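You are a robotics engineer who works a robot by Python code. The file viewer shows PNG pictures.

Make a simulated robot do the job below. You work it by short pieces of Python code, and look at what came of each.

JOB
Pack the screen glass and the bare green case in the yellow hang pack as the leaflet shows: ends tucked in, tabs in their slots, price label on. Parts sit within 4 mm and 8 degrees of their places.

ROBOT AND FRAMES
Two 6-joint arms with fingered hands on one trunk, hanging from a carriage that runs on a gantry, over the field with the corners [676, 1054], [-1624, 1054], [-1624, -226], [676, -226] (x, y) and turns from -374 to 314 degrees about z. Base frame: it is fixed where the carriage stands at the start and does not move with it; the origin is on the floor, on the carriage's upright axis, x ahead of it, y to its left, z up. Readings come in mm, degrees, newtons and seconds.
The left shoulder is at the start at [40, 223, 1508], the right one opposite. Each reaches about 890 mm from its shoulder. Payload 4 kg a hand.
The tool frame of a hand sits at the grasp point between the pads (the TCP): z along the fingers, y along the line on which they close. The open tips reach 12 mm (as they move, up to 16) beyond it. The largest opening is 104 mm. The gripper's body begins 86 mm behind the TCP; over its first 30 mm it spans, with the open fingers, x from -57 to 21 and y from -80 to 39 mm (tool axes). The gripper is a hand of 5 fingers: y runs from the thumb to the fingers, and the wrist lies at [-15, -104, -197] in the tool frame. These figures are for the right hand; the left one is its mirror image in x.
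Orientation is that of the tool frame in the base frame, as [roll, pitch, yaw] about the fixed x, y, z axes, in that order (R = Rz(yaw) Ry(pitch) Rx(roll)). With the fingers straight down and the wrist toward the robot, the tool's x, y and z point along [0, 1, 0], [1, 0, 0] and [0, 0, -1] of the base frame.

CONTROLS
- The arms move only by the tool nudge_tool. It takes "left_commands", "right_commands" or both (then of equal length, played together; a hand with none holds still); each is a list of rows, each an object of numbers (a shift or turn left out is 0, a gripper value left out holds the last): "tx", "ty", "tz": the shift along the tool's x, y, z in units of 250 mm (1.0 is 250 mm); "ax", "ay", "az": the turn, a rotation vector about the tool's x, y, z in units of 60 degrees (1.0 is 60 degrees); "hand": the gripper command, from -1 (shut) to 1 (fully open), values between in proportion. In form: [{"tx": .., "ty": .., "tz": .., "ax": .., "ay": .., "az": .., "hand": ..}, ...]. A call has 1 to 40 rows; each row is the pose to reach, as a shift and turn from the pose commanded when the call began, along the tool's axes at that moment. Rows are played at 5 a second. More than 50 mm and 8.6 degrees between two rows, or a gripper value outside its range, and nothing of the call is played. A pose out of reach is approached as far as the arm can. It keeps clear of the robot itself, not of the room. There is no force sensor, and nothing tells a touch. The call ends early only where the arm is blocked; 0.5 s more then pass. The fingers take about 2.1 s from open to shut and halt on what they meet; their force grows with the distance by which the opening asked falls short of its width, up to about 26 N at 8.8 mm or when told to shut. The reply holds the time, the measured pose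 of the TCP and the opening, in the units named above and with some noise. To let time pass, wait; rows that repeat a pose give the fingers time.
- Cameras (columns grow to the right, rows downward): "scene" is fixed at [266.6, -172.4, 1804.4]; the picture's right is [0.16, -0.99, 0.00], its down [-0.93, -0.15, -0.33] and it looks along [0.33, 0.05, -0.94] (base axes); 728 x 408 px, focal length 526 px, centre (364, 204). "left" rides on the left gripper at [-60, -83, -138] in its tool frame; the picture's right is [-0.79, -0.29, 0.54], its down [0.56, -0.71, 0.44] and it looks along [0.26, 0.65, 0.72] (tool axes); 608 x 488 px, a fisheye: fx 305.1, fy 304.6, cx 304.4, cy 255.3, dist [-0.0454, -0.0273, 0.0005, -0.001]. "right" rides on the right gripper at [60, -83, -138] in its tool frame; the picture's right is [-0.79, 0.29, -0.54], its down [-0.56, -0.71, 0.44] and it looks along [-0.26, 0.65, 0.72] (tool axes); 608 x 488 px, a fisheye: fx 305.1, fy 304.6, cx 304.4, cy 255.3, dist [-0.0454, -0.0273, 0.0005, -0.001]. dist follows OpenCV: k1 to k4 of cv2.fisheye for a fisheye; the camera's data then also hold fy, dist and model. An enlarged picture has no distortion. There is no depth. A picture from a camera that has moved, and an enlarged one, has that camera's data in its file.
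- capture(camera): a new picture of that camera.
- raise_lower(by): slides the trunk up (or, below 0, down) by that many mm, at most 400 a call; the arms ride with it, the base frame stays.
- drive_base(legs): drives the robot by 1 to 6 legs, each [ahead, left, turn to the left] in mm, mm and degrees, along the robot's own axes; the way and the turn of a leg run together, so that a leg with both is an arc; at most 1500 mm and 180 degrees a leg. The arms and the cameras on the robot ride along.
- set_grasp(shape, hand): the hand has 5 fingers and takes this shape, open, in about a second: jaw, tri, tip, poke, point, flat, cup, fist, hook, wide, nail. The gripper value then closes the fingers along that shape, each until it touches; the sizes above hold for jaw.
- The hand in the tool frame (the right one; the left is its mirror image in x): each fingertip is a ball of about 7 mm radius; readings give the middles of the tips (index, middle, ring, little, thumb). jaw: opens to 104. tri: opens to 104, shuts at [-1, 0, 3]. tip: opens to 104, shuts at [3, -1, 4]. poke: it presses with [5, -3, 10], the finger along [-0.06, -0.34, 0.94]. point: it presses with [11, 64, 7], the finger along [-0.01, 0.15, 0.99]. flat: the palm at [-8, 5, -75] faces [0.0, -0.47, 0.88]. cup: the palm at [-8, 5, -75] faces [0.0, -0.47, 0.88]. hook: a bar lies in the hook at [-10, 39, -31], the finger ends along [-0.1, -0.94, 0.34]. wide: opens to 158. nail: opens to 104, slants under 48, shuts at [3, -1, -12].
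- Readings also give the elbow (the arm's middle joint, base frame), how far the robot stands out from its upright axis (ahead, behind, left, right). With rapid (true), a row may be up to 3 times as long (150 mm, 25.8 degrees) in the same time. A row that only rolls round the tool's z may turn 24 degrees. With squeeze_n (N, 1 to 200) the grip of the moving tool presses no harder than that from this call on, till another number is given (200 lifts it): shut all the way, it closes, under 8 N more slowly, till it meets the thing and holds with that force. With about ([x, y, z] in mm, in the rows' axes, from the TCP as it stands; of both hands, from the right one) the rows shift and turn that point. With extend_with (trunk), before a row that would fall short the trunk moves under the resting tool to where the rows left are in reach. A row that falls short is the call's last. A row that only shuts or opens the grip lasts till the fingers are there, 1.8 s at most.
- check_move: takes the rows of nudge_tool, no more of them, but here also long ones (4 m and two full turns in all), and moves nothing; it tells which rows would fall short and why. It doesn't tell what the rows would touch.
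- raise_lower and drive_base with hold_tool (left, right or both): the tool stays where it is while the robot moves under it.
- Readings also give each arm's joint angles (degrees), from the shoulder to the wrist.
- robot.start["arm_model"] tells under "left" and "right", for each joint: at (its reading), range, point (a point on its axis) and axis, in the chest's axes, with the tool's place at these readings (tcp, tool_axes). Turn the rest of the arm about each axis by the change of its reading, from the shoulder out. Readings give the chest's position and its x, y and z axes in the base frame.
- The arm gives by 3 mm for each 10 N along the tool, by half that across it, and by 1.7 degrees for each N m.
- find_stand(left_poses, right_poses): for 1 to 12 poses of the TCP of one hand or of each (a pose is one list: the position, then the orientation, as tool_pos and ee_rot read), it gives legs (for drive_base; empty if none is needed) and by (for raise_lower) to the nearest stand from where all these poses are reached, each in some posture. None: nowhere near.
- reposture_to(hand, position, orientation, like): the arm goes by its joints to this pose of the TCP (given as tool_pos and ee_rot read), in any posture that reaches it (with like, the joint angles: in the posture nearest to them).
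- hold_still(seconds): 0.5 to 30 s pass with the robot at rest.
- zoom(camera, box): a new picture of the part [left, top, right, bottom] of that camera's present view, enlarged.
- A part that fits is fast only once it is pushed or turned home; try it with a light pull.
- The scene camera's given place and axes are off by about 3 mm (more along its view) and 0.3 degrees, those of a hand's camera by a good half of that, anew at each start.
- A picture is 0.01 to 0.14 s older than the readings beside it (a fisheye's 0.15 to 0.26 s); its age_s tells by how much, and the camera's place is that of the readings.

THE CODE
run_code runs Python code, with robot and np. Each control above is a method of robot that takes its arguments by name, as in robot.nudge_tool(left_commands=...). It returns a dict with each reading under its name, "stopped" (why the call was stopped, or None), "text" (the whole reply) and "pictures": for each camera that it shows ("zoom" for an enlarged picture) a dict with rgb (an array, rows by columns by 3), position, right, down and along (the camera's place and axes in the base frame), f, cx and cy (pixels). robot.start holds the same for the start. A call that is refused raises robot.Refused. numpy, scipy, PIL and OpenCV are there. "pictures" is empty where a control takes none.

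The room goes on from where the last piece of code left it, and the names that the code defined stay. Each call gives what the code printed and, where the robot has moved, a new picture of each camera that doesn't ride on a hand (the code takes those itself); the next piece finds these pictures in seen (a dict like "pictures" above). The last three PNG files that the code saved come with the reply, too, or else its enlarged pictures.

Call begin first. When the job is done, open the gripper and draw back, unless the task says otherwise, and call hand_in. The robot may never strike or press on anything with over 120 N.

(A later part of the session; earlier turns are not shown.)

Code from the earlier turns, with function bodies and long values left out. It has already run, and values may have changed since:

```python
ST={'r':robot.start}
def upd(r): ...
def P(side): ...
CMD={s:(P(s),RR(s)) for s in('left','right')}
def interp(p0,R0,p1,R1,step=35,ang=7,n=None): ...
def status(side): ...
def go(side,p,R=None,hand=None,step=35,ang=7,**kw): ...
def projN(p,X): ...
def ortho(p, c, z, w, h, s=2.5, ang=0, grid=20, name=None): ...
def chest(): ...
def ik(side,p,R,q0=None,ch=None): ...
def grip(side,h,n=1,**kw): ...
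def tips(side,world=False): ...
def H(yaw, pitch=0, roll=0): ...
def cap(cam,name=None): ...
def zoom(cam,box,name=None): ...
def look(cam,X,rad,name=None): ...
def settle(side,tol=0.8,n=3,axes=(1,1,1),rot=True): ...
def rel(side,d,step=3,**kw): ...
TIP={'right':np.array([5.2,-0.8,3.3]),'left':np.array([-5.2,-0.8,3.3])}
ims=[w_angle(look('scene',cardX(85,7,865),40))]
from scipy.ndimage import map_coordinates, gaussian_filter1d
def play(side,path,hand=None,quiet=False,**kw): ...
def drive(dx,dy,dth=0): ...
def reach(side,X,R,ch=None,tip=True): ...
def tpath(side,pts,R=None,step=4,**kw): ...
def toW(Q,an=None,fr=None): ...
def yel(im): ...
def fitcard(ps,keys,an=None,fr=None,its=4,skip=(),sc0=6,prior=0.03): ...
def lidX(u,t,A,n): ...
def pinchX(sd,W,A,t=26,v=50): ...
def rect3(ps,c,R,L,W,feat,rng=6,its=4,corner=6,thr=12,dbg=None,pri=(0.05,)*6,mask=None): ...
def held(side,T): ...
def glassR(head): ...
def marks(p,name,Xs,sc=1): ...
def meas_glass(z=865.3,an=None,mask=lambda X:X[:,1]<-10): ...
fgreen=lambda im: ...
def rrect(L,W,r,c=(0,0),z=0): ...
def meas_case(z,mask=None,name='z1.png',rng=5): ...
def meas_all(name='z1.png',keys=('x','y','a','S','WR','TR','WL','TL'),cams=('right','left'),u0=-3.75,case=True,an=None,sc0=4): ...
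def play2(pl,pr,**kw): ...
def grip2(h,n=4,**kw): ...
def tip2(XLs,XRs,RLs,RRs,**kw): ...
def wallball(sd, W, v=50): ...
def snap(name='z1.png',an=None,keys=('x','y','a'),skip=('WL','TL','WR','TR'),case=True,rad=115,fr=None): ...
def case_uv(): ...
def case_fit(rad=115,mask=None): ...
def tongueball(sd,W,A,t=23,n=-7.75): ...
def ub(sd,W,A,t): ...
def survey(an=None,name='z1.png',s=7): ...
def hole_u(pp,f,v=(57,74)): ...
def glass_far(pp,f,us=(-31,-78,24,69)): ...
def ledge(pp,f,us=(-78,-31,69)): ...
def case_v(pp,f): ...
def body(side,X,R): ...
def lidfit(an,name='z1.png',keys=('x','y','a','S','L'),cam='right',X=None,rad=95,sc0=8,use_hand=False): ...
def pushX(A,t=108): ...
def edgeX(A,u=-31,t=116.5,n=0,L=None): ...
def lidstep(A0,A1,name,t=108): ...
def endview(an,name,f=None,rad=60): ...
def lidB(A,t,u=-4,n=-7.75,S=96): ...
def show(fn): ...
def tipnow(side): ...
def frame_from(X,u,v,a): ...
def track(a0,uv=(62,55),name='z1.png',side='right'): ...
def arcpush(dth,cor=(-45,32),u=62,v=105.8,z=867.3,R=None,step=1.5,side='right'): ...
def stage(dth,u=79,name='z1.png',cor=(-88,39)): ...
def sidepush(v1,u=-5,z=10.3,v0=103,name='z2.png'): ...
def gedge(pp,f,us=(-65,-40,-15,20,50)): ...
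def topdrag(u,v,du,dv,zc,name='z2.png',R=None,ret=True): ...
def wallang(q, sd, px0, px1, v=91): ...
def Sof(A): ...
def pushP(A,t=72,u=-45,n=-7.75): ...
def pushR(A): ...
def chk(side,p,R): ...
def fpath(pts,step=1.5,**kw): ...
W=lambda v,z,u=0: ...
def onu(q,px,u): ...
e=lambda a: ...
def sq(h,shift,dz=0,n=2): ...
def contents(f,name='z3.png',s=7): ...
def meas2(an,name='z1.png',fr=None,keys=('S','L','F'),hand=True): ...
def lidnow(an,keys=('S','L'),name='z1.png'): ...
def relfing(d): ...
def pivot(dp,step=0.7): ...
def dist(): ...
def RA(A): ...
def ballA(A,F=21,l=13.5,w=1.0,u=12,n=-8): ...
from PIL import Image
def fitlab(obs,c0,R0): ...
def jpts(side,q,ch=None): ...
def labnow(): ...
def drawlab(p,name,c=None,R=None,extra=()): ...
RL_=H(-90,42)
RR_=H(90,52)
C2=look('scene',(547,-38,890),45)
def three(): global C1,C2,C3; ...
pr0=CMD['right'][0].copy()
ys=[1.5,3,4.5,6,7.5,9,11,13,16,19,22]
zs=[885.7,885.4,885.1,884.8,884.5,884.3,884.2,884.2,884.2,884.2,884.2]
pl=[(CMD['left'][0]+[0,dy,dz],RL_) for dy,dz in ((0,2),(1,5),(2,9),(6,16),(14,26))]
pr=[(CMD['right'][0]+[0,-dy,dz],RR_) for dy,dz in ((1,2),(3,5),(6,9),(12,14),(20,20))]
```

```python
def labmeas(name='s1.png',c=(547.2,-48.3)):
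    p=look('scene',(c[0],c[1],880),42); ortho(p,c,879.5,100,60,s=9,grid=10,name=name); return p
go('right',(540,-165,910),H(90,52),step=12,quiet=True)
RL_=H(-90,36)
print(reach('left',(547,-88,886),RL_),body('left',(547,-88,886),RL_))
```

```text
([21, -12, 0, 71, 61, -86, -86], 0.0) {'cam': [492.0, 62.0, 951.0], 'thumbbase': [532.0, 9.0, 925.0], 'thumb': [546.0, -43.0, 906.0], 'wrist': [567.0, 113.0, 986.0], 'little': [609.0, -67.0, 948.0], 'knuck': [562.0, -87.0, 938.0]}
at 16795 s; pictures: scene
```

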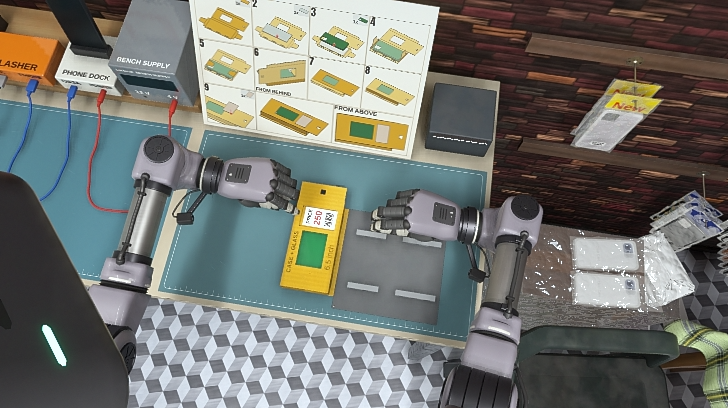

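```python
go('right',(540,-150,975),H(90,40),step=15,quiet=True)
go('left',(550,30,940),RL_,step=15,quiet=True)
drive(-15,-60,0)
upd(robot.set_grasp(shape='jaw',hand='right')); grip('right',1,3,squeeze_n=200)
upd(robot.set_grasp(shape='poke',hand='right')); grip('right',-1,4)
upd(robot.hold_still(seconds=0.5))
print(tips('right').round(1).tolist(),tips('left').round(1).tolist())
print(reach('left',(547,-88,886),RL_),reach('right',(440,-84,886),H(90,36)),reach('right',(547,-48,886),H(90,25)))
```

```text
['robot x, y, heading: [46.2, -71.5, -1.2]', 'chest position: [45.7, -75.6, 1365.5]'] []
left pos [532.2 -29.5 941.2] rot [144.2   0.    0.1] w 0.0 err [0. 0. 0.] J [ 17.7   2.3   0.   87.2  75.4 -93.3 -75.3] t 16799.3
right pos [ 525.6 -209.2  973.6] rot [139.9   0.1 179.8] w 10.4 err [0. 0. 0.] J [ 19.2  13.9   0.   86.7  91.7 -95.2 -74.8] t 16799.3
[[3.3, -11.1, -2.1], [-10.2, -4.2, -47.2], [-26.0, -8.0, -55.4], [-42.3, -10.1, -61.9], [14.7, 0.4, -35.1]] [[-4.7, -0.1, 3.4], [10.2, -4.2, -47.4], [25.7, -6.8, -55.5], [42.1, -10.1, -60.7], [-6.7, -2.8, -40.5]]
([24, -5, 0, 69, 68, -88, -87], 0.0) ([5, -6, 0, 94, 67, -94, -82], 0.0) ([25, -14, 0, 71, 49, -90, -83], 0.0)
at 16805 s; pictures: scene
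```

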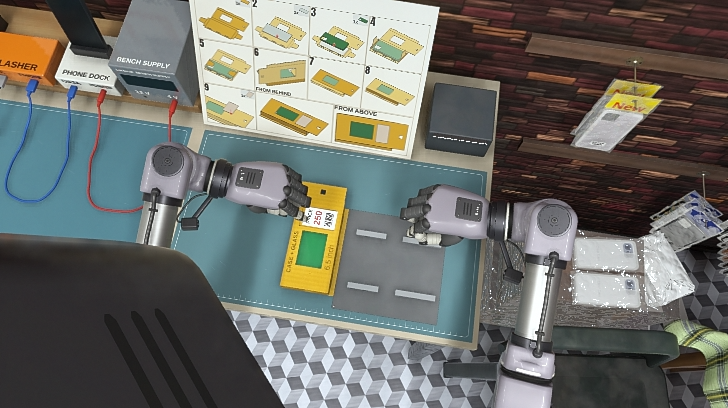

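```python
upd(robot.set_grasp(shape='poke',hand='right')); upd(robot.hold_still(seconds=1.0))
print(tips('right').round(1).tolist())
TIP['left']=np.array([-4.8,-0.1,3.0])
tpath('left',[(547.5,-87,915),(547.5,-87,890)],RL_,step=8,quiet=True); settle('left',tol=0.6)
go('right',(520,-170,903),H(90,52),step=12,quiet=True)
upd(robot.hold_still(seconds=0.6)); status('left'); print(tips('left',True)[0].round(1))
C1=look('right',(547,-80,882),30,'b3.png'); C3=look('left',(547,-80,882),30,'l1.png'); labmeas();
```

```text
[[3.3, -11.1, -2.1], [-10.2, -4.2, -47.2], [-26.0, -8.0, -55.4], [-42.3, -10.1, -61.9], [14.7, 0.4, -35.1]]
Traceback (most recent call last):
  File "code397", line 5, in <module>
    tpath('left',[(547.5,-87,915),(547.5,-87,890)],RL_,step=8,quiet=True); settle('left',tol=0.6)
    ~~~~~^^^^^^^^^^^^^^^^^^^^^^^^^^^^^^^^^^^^^^^^^^^^^^^^^^^^^^^^^^^^^^^^
  File "code205", line 10, in tpath
    X,Rq=q if isinstance(q,tuple) else (q,R if R is not None else R0)
    ^^^^
ValueError: too many values to unpack (expected 2)
at 16807 s; pictures: scene
```

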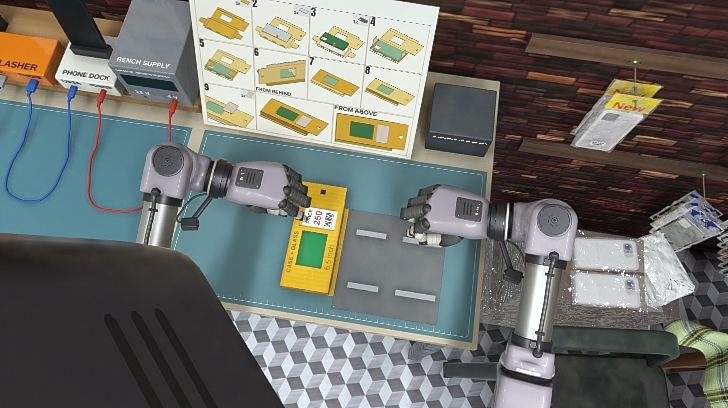

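```python
upd(robot.set_grasp(shape='jaw',hand='right')); upd(robot.set_grasp(shape='poke',hand='right')); upd(robot.hold_still(seconds=1.0))
print(tips('right').round(1).tolist())
tpath('left',[[547.5,-87,915],[547.5,-87,890]],RL_,step=8,quiet=True); settle('left',tol=0.6)
go('right',(520,-170,908),H(90,50),step=12,quiet=True)
upd(robot.hold_still(seconds=0.6)); status('left'); print(tips('left',True)[0].round(1)); print(tips('right').round(1).tolist())
C1=look('right',(547,-80,882),30,'b3.png'); C3=look('left',(547,-80,882),30,'l1.png'); labmeas();
```

```text
[[5.3, -11.2, -2.4], [-9.7, -4.6, -47.1], [-25.6, -6.8, -55.1], [-42.5, -10.3, -60.7], [14.9, 0.8, -34.7]]
left pos [553.2 -84.4 894.1] rot [144.2   0.    0.1] w 0.0 err [0.9 0.9 1.6] J [ 23.4  -4.8   0.   70.2  68.4 -88.3 -85.6] t 16818.1
[548.5 -86.3 891.3]
[[3.8, -11.0, -1.9], [-9.7, -4.6, -47.1], [-25.6, -6.8, -55.1], [-42.5, -10.3, -60.7], [14.9, 0.8, -34.7]]
at 16818 s; pictures: scene, b3.png, l1.png, s1.png
```

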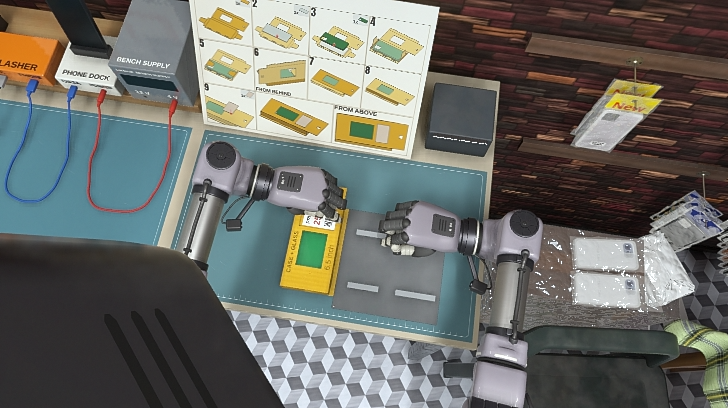

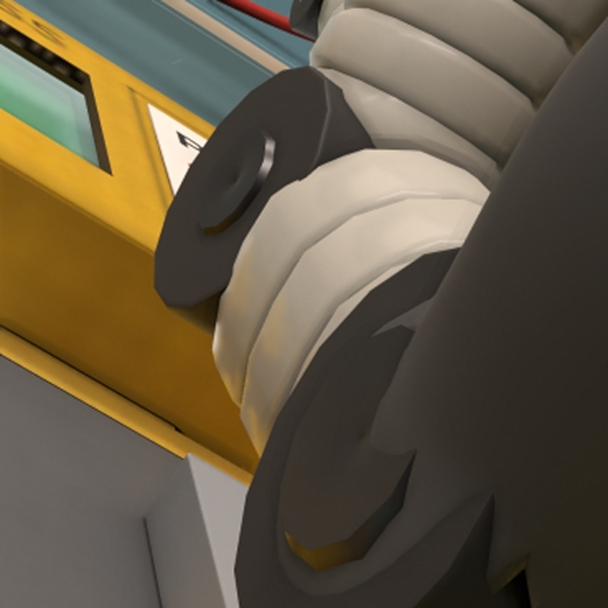

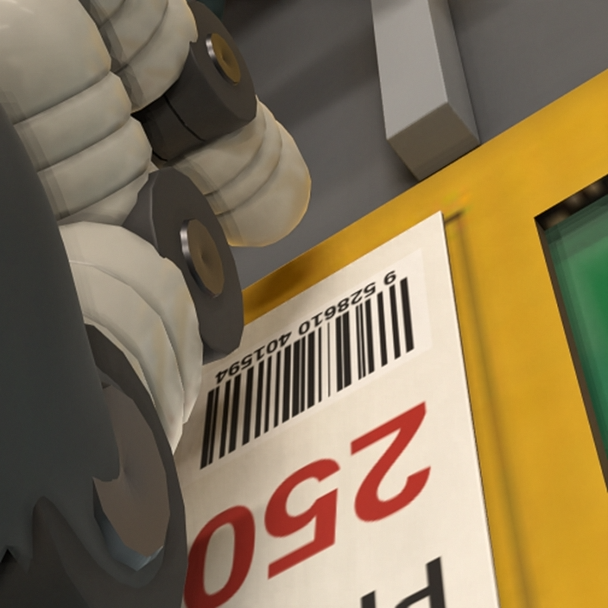

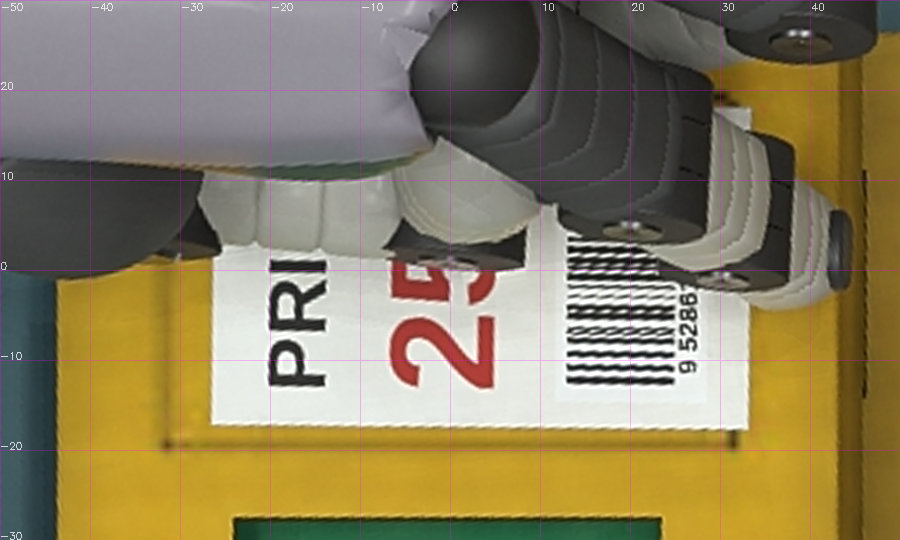

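```python
go('right',(600,-150,908),H(90,50),step=12,quiet=True)
tpath('left',[[546.8,-87.3,886.0]],RL_,step=1.0,quiet=True)
upd(robot.hold_still(seconds=0.6)); status('left'); print(tips('left',True)[0].round(1),tips('left')[0])
C1=look('right',(547,-82,882),22,'b3.png'); C3=look('left',(547,-82,882),22,'l1.png')
```

```text
right pos [ 589.  -151.2  907.3] rot [129.8   0.  179.7] w 0.0 err [0. 0. 0.] J [  46.4    5.1    0.    22.5   88.8  -94.6 -111.2] t 16820.0
Traceback (most recent call last):
  File "code399", line 2, in <module>
    go('right',(600,-150,908),H(90,50),step=12,quiet=True)
    ~~^^^^^^^^^^^^^^^^^^^^^^^^^^^^^^^^^^^^^^^^^^^^^^^^^^^^
  File "code8", line 41, in go
    return play(side,interp(p0,R0,p,R,step,ang),hand,**kw)
  File "code204", line 10, in play
    sync(side); status(side); raise Stop(str(why(r)))
                              ^^^^^^^^^^^^^^^^^^^^^^^
Stop: ['right hand out of reach, approached as far as the arm can: row 7 (row 7: the arm is stretched; short by 11.0 mm and 0.0 degrees)']
at 16820 s; pictures: scene
```

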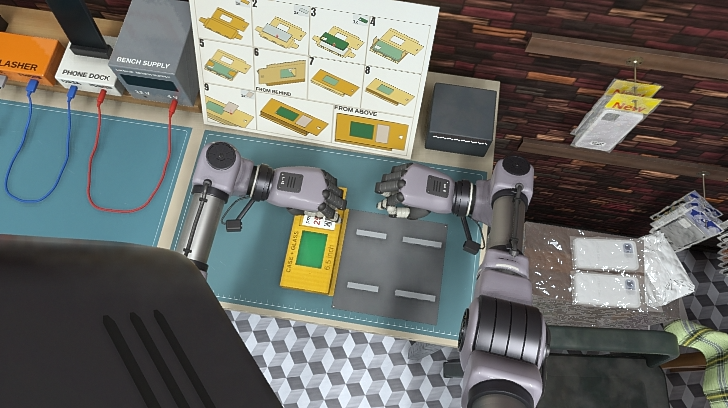

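```python
rel('right',(-8,0,0),step=4)
tpath('left',[[546.8,-87.3,886.0]],RL_,step=1.0,quiet=True)
upd(robot.hold_still(seconds=0.6)); status('left'); print(tips('left',True)[0].round(1),tips('left')[0])
C1=look('right',(547,-82,882),22,'b3.png'); C3=look('left',(547,-82,882),22,'l1.png')
```

```text
left pos [552.4 -86.5 889.2] rot [144.2   0.    0.1] w 0.0 err [ 0.8 -0.9  0.7] J [ 23.3  -4.9   0.   69.5  68.3 -88.  -86.3] t 16823.0
[547.7 -88.4 886.4] [-4.7 -0.1  3.4]
at 16823 s; pictures: scene, b3.png, l1.png
```

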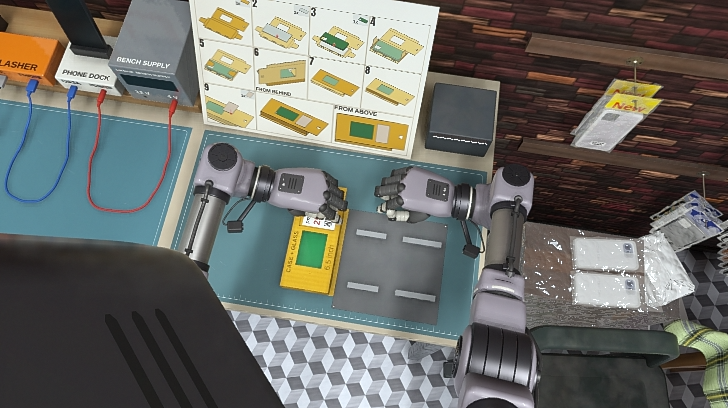

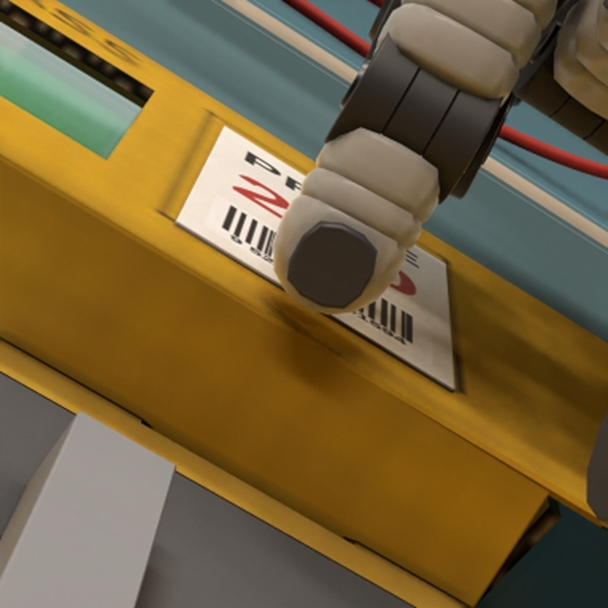

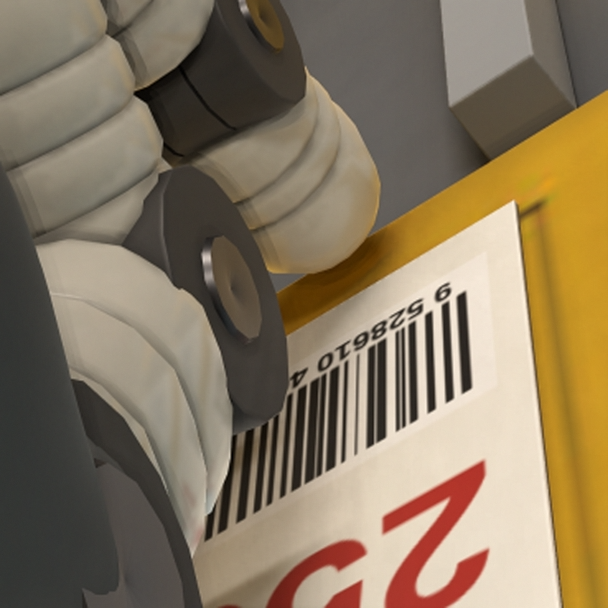

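```python
tpath('left',[[546.8,-87.0,884.6]],RL_,step=0.7,quiet=True)
upd(robot.hold_still(seconds=0.5)); print(tips('left',True)[0].round(1),tips('left')[0])
C1=look('right',(547,-82,882),22,'b2.png')
tpath('left',[[546.8,-82.3,884.6]],RL_,step=0.8,quiet=True)
upd(robot.hold_still(seconds=0.6)); status('left'); print(tips('left',True)[0].round(1),tips('left')[0])
C1=look('right',(547,-82,882),22,'b3.png'); labmeas();
```

```text
[547.8 -87.6 885.5] [-4.7 -0.1  3.4]
left pos [552.6 -80.  886.3] rot [144.2   0.    0.1] w 0.0 err [ 1.   0.6 -0.8] J [ 23.4  -4.1   0.   68.9  69.1 -88.1 -86.8] t 16826.9
[547.8 -80.2 883.1] [-4.8 -1.7  2.7]
at 16827 s; pictures: scene, b2.png, b3.png, s1.png
```

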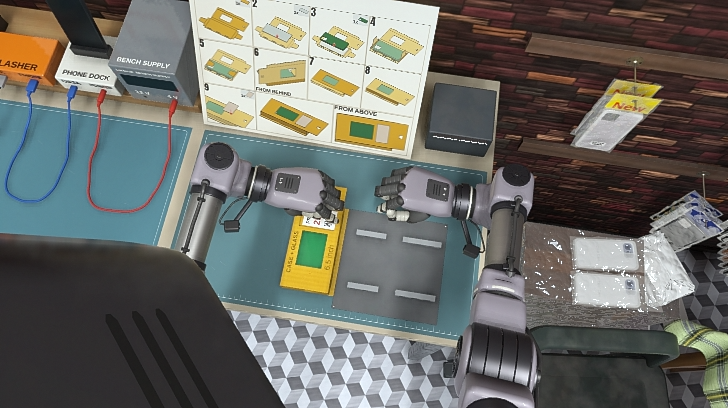

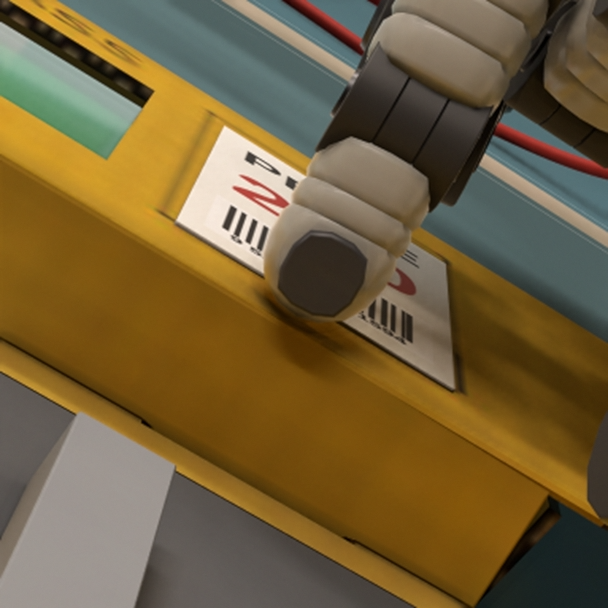

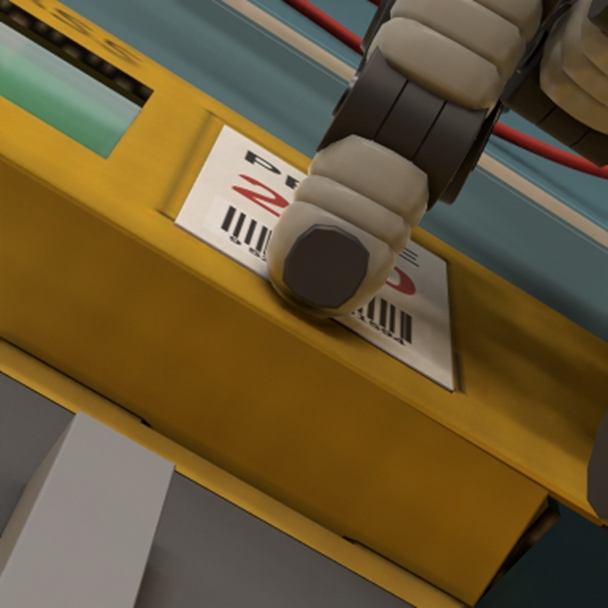

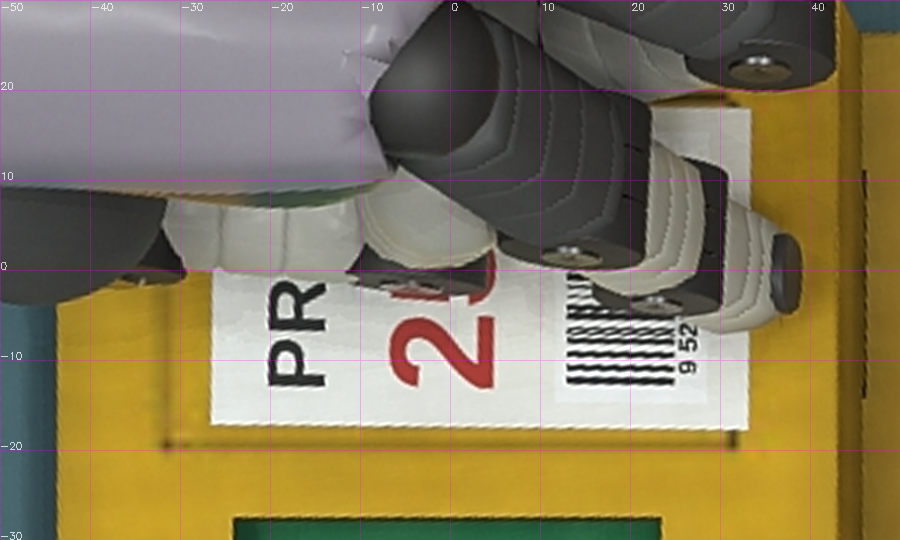

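```python
tpath('left',[[546.8,-79.0,884.6]],RL_,step=0.6,quiet=True)
upd(robot.hold_still(seconds=0.6)); status('left'); print(tips('left',True)[0].round(1),tips('left')[0])
C1=look('right',(547,-82,882),22,'b3.png'); labmeas();
```

```text
left pos [551.6 -76.8 886.8] rot [144.2   0.    0.1] w 0.0 err [ 0.   0.5 -0.3] J [ 23.2  -3.8   0.   69.4  69.3 -88.3 -86.6] t 16829.2
[546.1 -78.3 884.6] [-5.5 -0.1  2.7]
at 16829 s; pictures: scene, b3.png, s1.png
```

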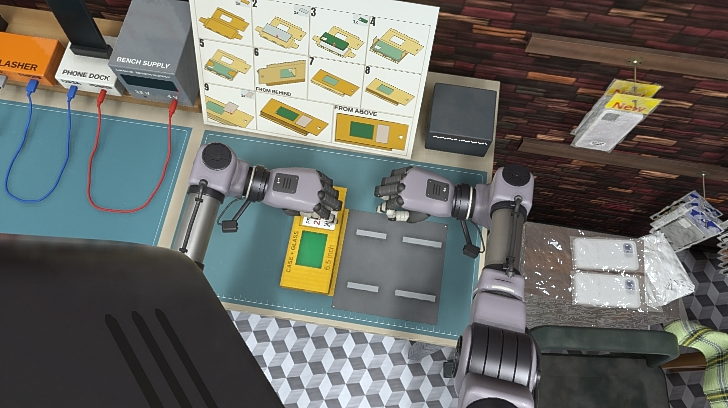

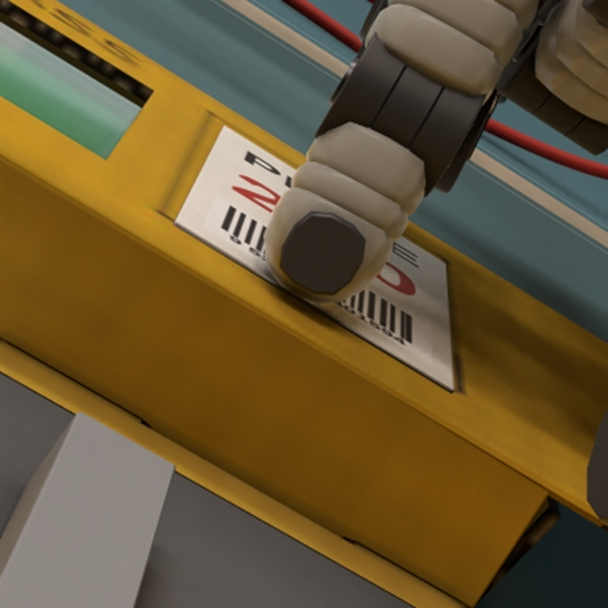

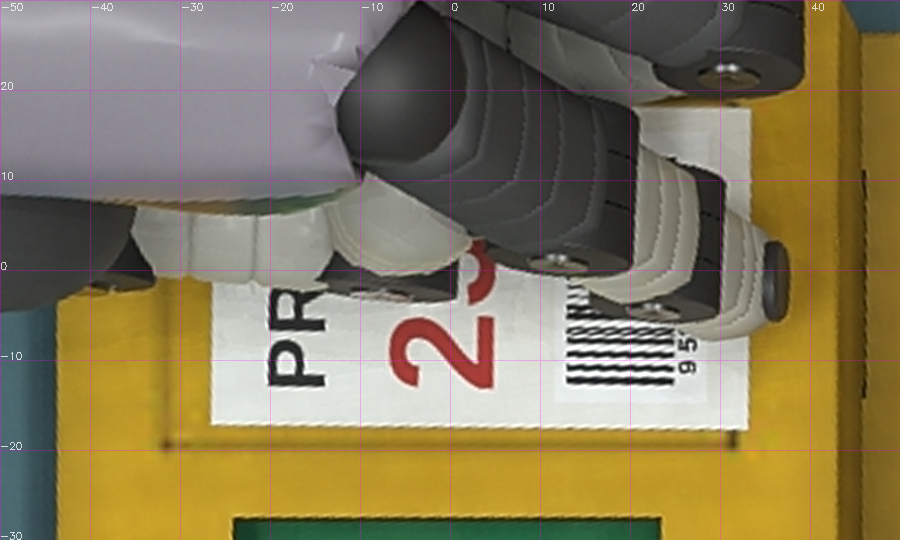

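```python
tpath('left',[[547,-79,892],[547,-70,905],[545,25,915]],RL_,step=6,quiet=True)
go('right',(570,-160,935),H(90,45),step=12,quiet=True)
upd(robot.hold_still(seconds=0.8))
ZS=[look('scene',(552,-48,880),45) for k in range(3)]
ZW=look('scene',(545,-48,880),70)
ortho(ZW,(547.2,-48.3),879.3,110,130,s=7,grid=10,name='s1.png');
def prof(p,z,x0,x1,f=lambda im:im.mean(-1)):
    s=20; im=ortho(p,((x0+x1)/2,-48.3),z,100,x1-x0,s=s,grid=0).astype(float); return (np.arange(im.shape[1])-im.shape[1]/2)/s,f(im).mean(0)
def edge(t,g,a,b,sg):
    d=gaussian_filter1d(g,4,order=1)*sg; m=(t>a)&(t<b); return round(float(t[m][d[m].argmax()]),2)
def dark(t,g,a,b):
    d=gaussian_filter1d(g,8); m=(t>a)&(t<b); return round(float(t[m][d[m].argmin()]),2)
for p in ZS+[ZW]:
    t,g=prof(p,880.2,535,560,lambda im:im[...,2]); l=(edge(t,g,-29,-23,1),edge(t,g,30,36,-1))
    t,g=prof(p,879.3,535,560,lambda im:im[...,0]); fr=dark(t,g,-34,-29); le=edge(t,g,-47,-41,1)
    t,g=prof(p,879.3,528,529,lambda im:im[...,0]); fr2=(dark(t,g,-34,-29),dark(t,g,29,34))
    t,g=prof(p,879.3,512,518,lambda im:im[...,0]); w=(edge(t,g,-27,-21,-1),edge(t,g,21,27,1))
    print('label',l,np.mean(l).round(2),'frame',fr,fr2,np.mean(fr2).round(2),'window',w,np.mean(w).round(2),'lid edge',le)
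t,g=prof(ZW,879.3,586,590,lambda im:im[...,0]); print('tab',edge(t,g,-47,-39,1),edge(t,g,39,47,-1))
```

```text
label (-26.35, 33.3) 3.47 frame -31.7 (-31.6, 31.35) -0.12 window (-24.2, 23.4) -0.4 lid edge -43.75
label (-26.35, 33.3) 3.47 frame -31.7 (-31.6, 31.35) -0.12 window (-24.2, 23.4) -0.4 lid edge -43.75
label (-26.35, 33.3) 3.47 frame -31.7 (-31.6, 31.35) -0.12 window (-24.2, 23.4) -0.4 lid edge -43.75
label (-26.35, 33.3) 3.47 frame -31.7 (-31.6, 31.35) -0.12 window (-24.2, 23.4) -0.4 lid edge -43.75
tab -43.3 42.3
at 16836 s; pictures: scene, s1.png
```

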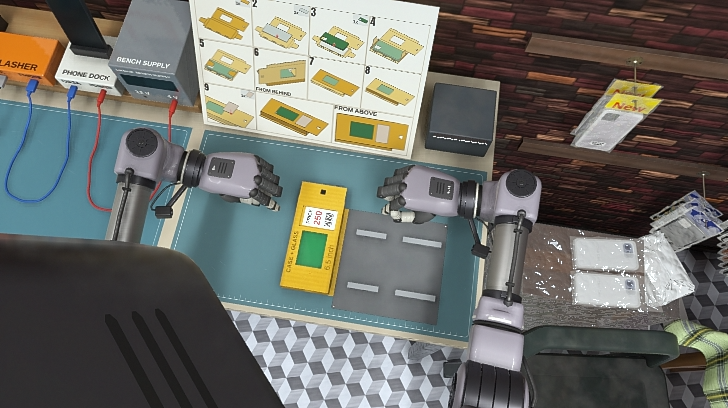

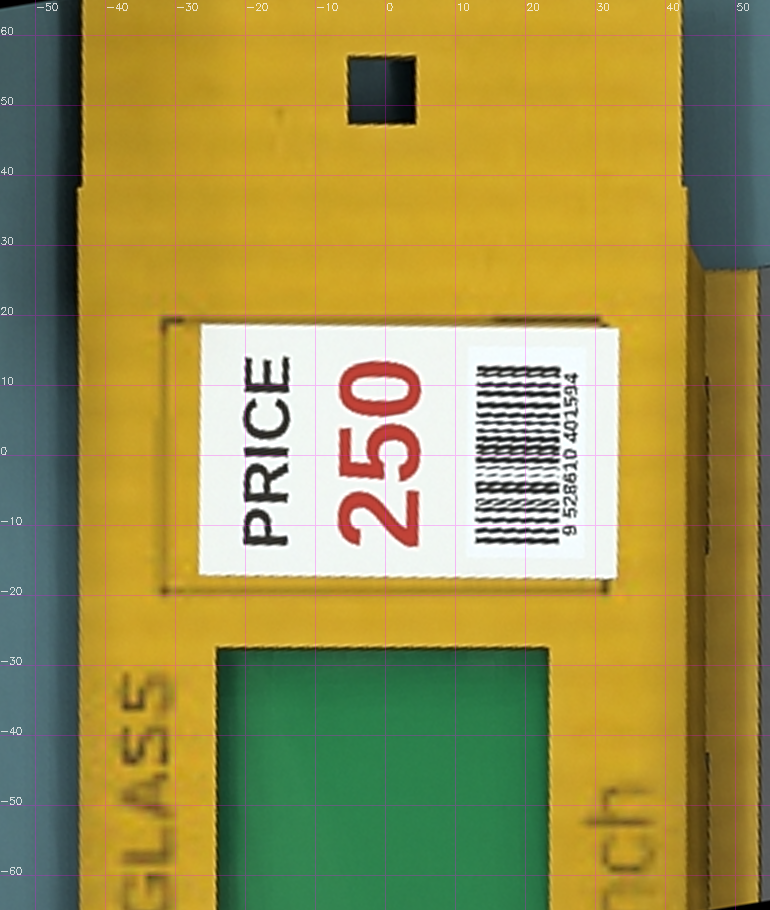

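```python
go('left',(500,170,1010),H(-90,30),step=20,quiet=True)
go('right',(560,-150,960),H(90,45),step=15,quiet=True)
drive(25,75,0)
for X,R in (((585,0,925),H(95,48)),((575,-10,925),H(100,48))):
    print(reach('right',X,R,tip=False),body('right',X,R))
go('right',(580,-5,925),H(98,48),step=12)
upd(robot.hold_still(seconds=0.7))
D0=cap('right','a1.png')
D1=look('right',(458,-55,877),30,'b3.png')
```

```text
['robot x, y, heading: [69.2, 0.6, -1.2]', 'chest position: [71.1, 1.7, 1364.4]'] []
left pos [ 528.8  248.7 1011.1] rot [149.7   0.1   0.3] w 0.0 err [0. 0. 0.] J [ 15.2  35.5   0.   95.4 103.6 -93.4 -70. ] t 16841.6
right pos [585.7 -73.5 961.7] rot [ 135.1    0.1 -179.6] w 0.0 err [0. 0. 0.] J [ 25.8   5.6   0.   73.3  87.6 -94.4 -81.5] t 16841.6
([32, -2, 0, 55, 83, -94, -94], 0.0) {'cam': [544.0, -164.0, 958.0], 'thumbbase': [579.0, -103.0, 944.0], 'thumb': [588.0, -48.0, 935.0], 'wrist': [624.0, -215.0, 982.0], 'little': [649.0, -27.0, 982.0], 'knuck': [601.0, -10.0, 976.0]}
([35, -2, 0, 50, 83, -99, -96], 0.0) {'cam': [548.0, -177.0, 958.0], 'thumbbase': [578.0, -114.0, 944.0], 'thumb': [582.0, -58.0, 935.0], 'wrist': [632.0, -221.0, 982.0], 'little': [642.0, -32.0, 982.0], 'knuck': [592.0, -19.0, 976.0]}
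right pos [579.4  -4.2 925.2] rot [ 132.2    0.  -171.8] w 0.0 err [-0.6  0.8  0.2] J [ 33.7  -2.3   0.   52.   82.3 -97.4 -95. ] t 16843.5
at 16844 s; pictures: scene, a1.png, b3.png
```

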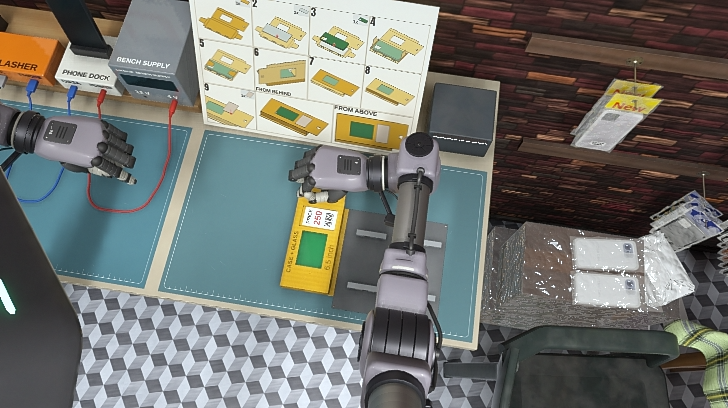

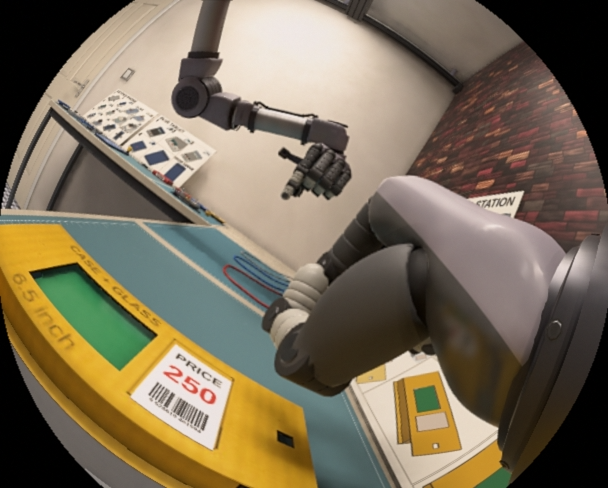

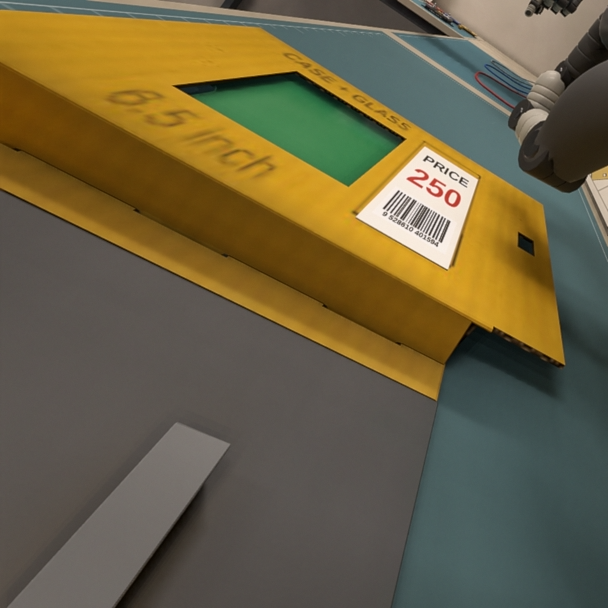

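```python
D2=zoom('right',[10,245,100,335],'b3.png')
D3=zoom('right',[120,330,240,450],'b2.png')
print(D2['position'])
ortho(D2,(462,-52),875.5,70,50,s=12,grid=10,name='s1.png');
```

```text
[ 542.1 -165.8  957.3]
at 16844 s; pictures: b3.png, b2.png, s1.png
```

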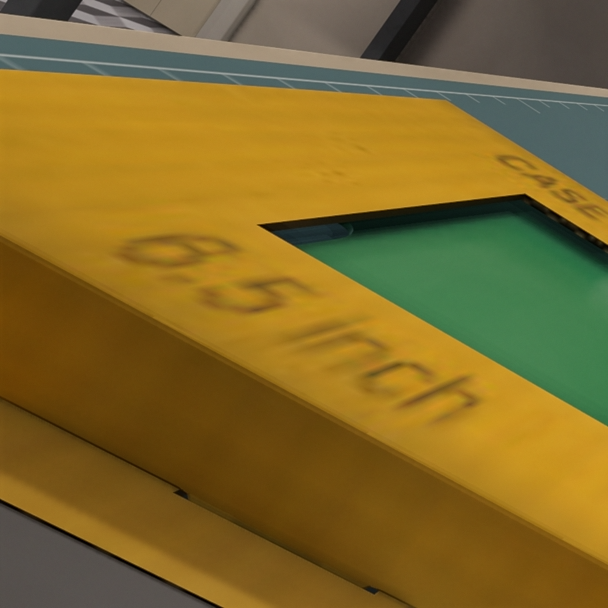

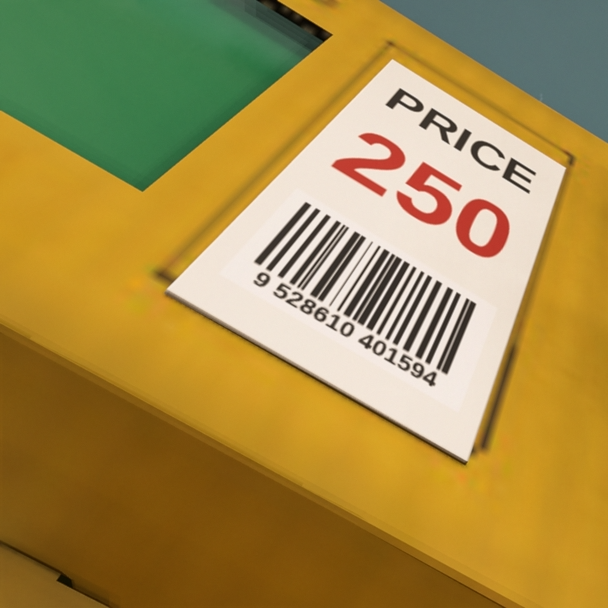

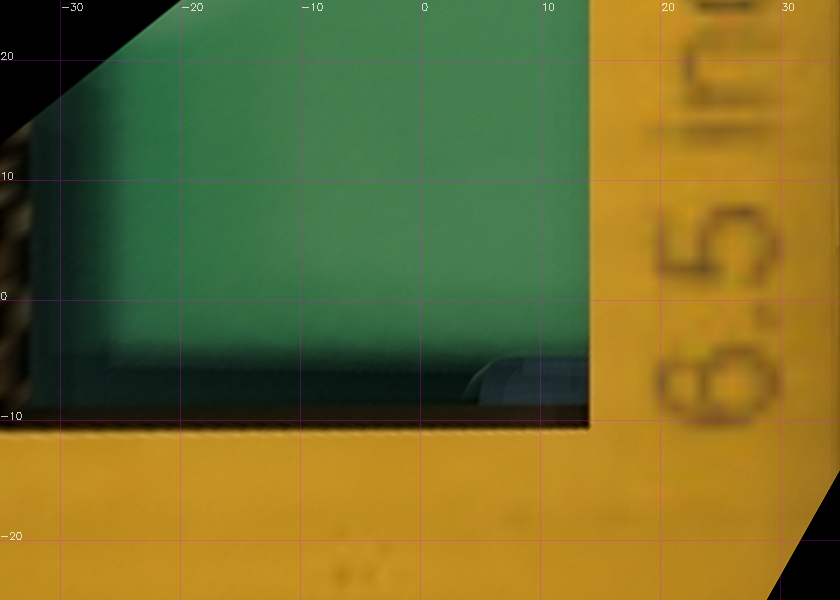

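```python
def zoomat(cam,X,half,name=None):
    p=cap(cam); m=projN(p,np.array(X,float)); return zoom(cam,[m[0]-half,m[1]-half,m[0]+half,m[1]+half],name)
go('right',(560,30,945),H(90,35),step=12,quiet=True)
upd(robot.hold_still(seconds=0.8)); status('right')
D4=zoomat('right',(458,-55,877),50,'b2.png'); print(D4['position'])
go('right',(505,30,945),H(90,35),step=12,quiet=True)
upd(robot.hold_still(seconds=0.8)); status('right')
D5=zoomat('right',(458,-55,877),50,'b3.png'); print(D5['position'])
ims=[ortho(p,(458,-52),879.3,70,24,s=12,grid=10) for p in (D2,D4,D5)]
Image.fromarray(np.vstack(ims)).save('s1.png')
```

```text
right pos [561.5  29.7 943.7] rot [ 144.9    0.  -179.8] w 0.0 err [ 1.5 -0.3 -1.3] J [ 20.4 -11.4   0.   83.2  61.6 -94.  -76.9] t 16846.3
Traceback (most recent call last):
  File "code406", line 6, in <module>
    D4=zoomat('right',(458,-55,877),50,'b2.png'); print(D4['position'])
  File "code406", line 3, in zoomat
    p=cap(cam); m=projN(p,np.array(X,float)); return zoom(cam,[m[0]-half,m[1]-half,m[0]+half,m[1]+half],name)
                                                     ~~~~^^^^^^^^^^^^^^^^^^^^^^^^^^^^^^^^^^^^^^^^^^^^^^^^^^^^
  File "code32", line 10, in zoom
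    p=fix(robot.zoom(camera=cam,box=[int(b) for b in box])['pictures']['zoom'],cam)
          ~~~~~~~~~~^^^^^^^^^^^^^^^^^^^^^^^^^^^^^^^^^^^^^^
Refused: -10 is not a number from 0 to 608
at 16846 s; pictures: scene
```

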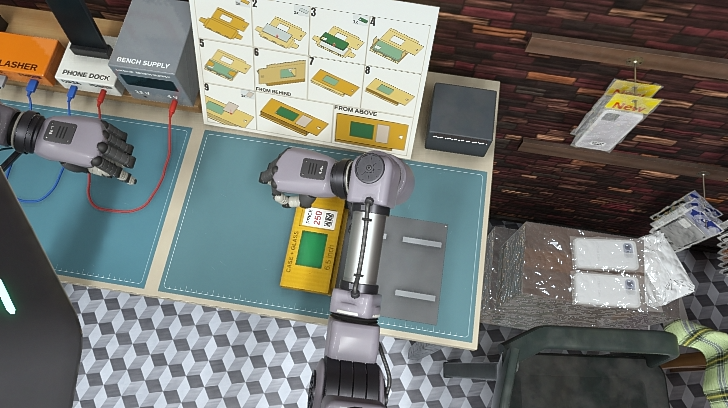

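```python
def zoomat(cam,X,half,name=None):
    p=cap(cam); m=projN(p,np.array(X,float)); Hh,Ww=p['rgb'].shape[:2]; print('at px',m.round(0))
    m=np.clip(m,half,[Ww-half,Hh-half]); return zoom(cam,[m[0]-half,m[1]-half,m[0]+half,m[1]+half],name)
go('right',(560,-10,935),H(90,30),step=12,quiet=True)
upd(robot.hold_still(seconds=0.8)); status('right')
D4=zoomat('right',(458,-55,877),45,'b2.png'); print(D4['position'])
go('right',(505,-10,935),H(90,30),step=12,quiet=True)
upd(robot.hold_still(seconds=0.8)); status('right')
D5=zoomat('right',(458,-55,877),45,'b3.png'); print(D5['position'])
ims=[ortho(p,(458,-52),879.3,70,24,s=12,grid=10) for p in (D2,D4,D5)]
Image.fromarray(np.vstack(ims)).save('s1.png')
```

```text
right pos [560.4  -8.5 935.9] rot [ 150.3    0.1 -179.8] w 0.0 err [0.4 1.5 0.9] J [ 20.1  -8.2   0.   85.6  59.6 -96.6 -75.8] t 16848.4
at px [ 78. 331.]
[ 498.4 -147.7 1011.9]
right pos [505.8  -9.3 934.6] rot [ 150.2    0.1 -179.9] w 0.0 err [ 0.8  0.7 -0.4] J [ 10.6  -9.6   0.   98.5  58.6 -99.7 -73.6] t 16850.7
at px [160. 394.]
[ 443.7 -146.4 1012.4]
at 16851 s; pictures: scene, b2.png, b3.png, s1.png
```

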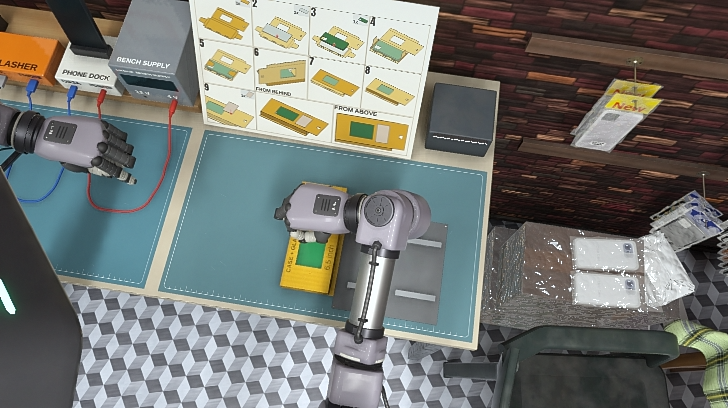

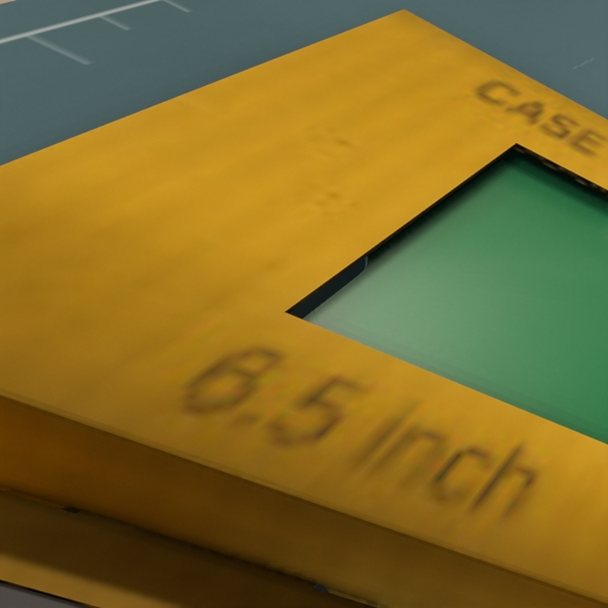

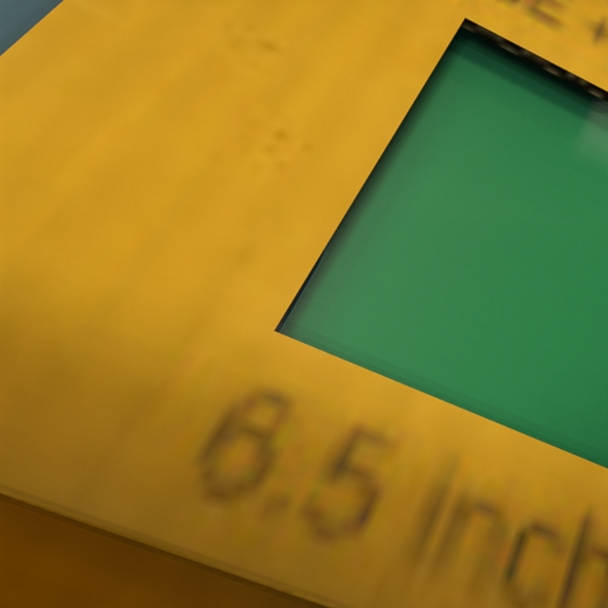

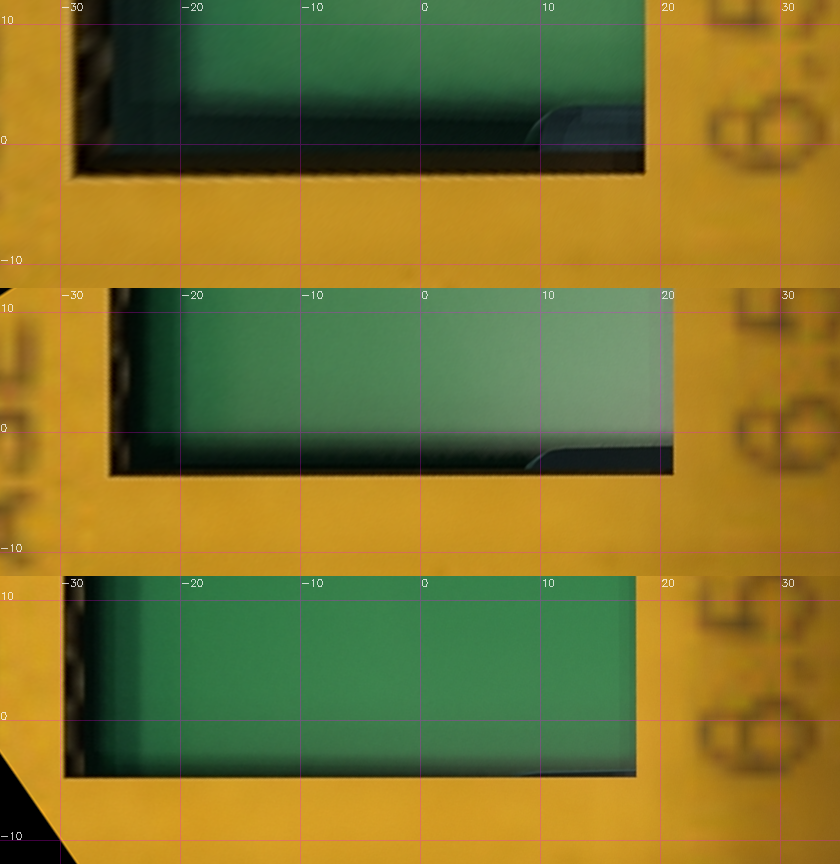

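```python
go('right',(540,-140,1000),H(80,25),step=20,quiet=True)
c,Rc=chest()
for dy in (180,220):
  for dx in (0,-40):
    for dz in (0,40):
        print(dx,dy,dz,[reach('right',(547,-52,z),H(0,0),ch=(c+[dx,dy,dz],Rc),tip=False) for z in (890,960)])
```

```text
0 180 0 [([1, -9, 0, 107, -7, -71, -4], 0.0), ([5, -11, 0, 116, -8, -84, -6], 0.0)]
0 180 40 [([0, -8, 0, 101, -6, -63, -3], 0.0), ([2, -10, 0, 111, -7, -76, -5], 0.0)]
-40 180 0 [([7, -8, 0, 99, -7, -70, -2], 0.0), ([11, -9, 0, 108, -8, -82, -4], 0.0)]
-40 180 40 [([6, -7, 0, 93, -6, -62, -2], 0.0), ([8, -9, 0, 104, -7, -75, -3], 0.0)]
0 220 0 [([1, -1, 0, 108, 0, -71, -1], 0.0), ([5, -1, 0, 117, 0, -84, -1], 0.0)]
0 220 40 [([0, -1, 0, 101, 0, -64, -1], 0.0), ([2, -1, 0, 112, 0, -77, -1], 0.0)]
-40 220 0 [([7, -1, 0, 100, 0, -70, -1], 0.0), ([11, -1, 0, 109, 0, -83, -1], 0.0)]
-40 220 40 [([6, -1, 0, 94, 0, -63, -1], 0.0), ([8, -1, 0, 104, 0, -75, -1], 0.0)]
at 16853 s; pictures: scene
```

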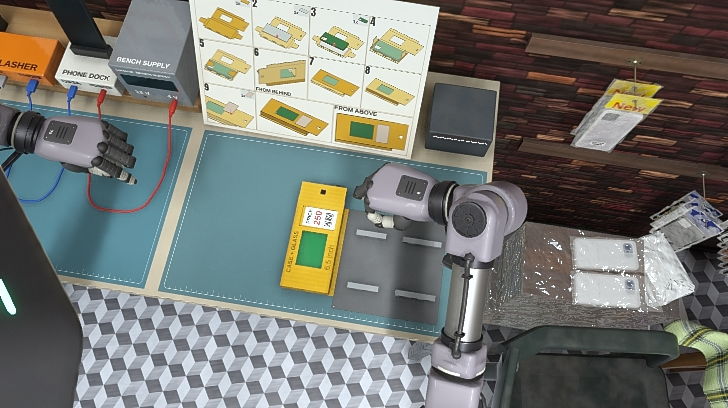

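```python
drive(-20,210,0)
p0,R0=CMD['right']
path=interp(p0,R0,(547,-52,965),H(0,0),25,6)
q=None;mx=0
for pp,Rq in path:
    q,e_=ik('right',pp,Rq,q0=q); mx=max(mx,e_); assert q[1]>-11
print(mx,q.round(0)); assert mx<0.5
play('right',path)
upd(robot.set_grasp(shape='jaw',hand='right')); grip('right',1,3)
upd(robot.set_grasp(shape='nail',hand='right'))
for h in (0.2,-0.08,-0.2,-0.3,-0.4):
    grip('right',h,3); print(h,ST['r']['right_grip_width'],tips('right').round(1).tolist())
upd(robot.hold_still(seconds=0.5))
N1=cap('right','a1.png'); N2=look('right',P('right'),45,'b2.png')
```

```text
['robot x, y, heading: [56.2, 205.8, -0.8]', 'chest position: [56.1, 210.2, 1365.5]'] []
left pos [ 510.3  459.4 1011.8] rot [149.7   0.2   0.4] w 0.0 err [0. 0. 0.] J [ 15.2  35.5   0.   95.4 103.6 -93.4 -70. ] t 16855.0
right pos [521.1  70.5 999.9] rot [154.8   0.1 170.3] w 0.0 err [0. 0. 0.] J [ 13.4  12.2   0.  108.6  73.6 -94.  -56.4] t 16855.0
6.2175931232780165e-12 [  7.  -4.   0. 114.  -2. -84.  -2.]
right pos [546.7 -52.6 967.1] rot [-179.9    0.    90.1] w 0.0 err [-0.3 -0.6  2.1] J [  7.5  -3.2   0.  114.4  -2.2 -84.9  -2.2] t 16858.3
0.2 66.0 [[8.1, 25.9, -2.0], [-11.1, -4.2, -54.6], [-25.2, -6.8, -60.8], [-42.8, -10.5, -66.8], [1.4, -26.8, -2.1]]
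-0.08 48.1 [[8.7, 29.8, -12.5], [-10.4, -3.3, -47.4], [-26.2, -6.8, -55.0], [-42.0, -10.1, -62.8], [0.3, -31.8, -13.5]]
-0.2 40.0 [[7.9, 26.5, -11.5], [-10.4, -3.3, -47.4], [-26.2, -6.8, -55.0], [-42.0, -10.1, -62.8], [-0.3, -28.0, -13.4]]
-0.3 36.0 [[8.4, 23.2, -11.9], [-10.3, -3.8, -48.4], [-25.2, -7.5, -56.4], [-41.2, -10.0, -62.9], [1.1, -23.9, -14.5]]
-0.4 30.9 [[8.8, 22.8, -12.4], [-9.4, -4.4, -46.7], [-25.8, -7.2, -54.5], [-41.6, -10.6, -62.5], [1.0, -22.9, -13.6]]
at 16868 s; pictures: scene, a1.png, b2.png
```

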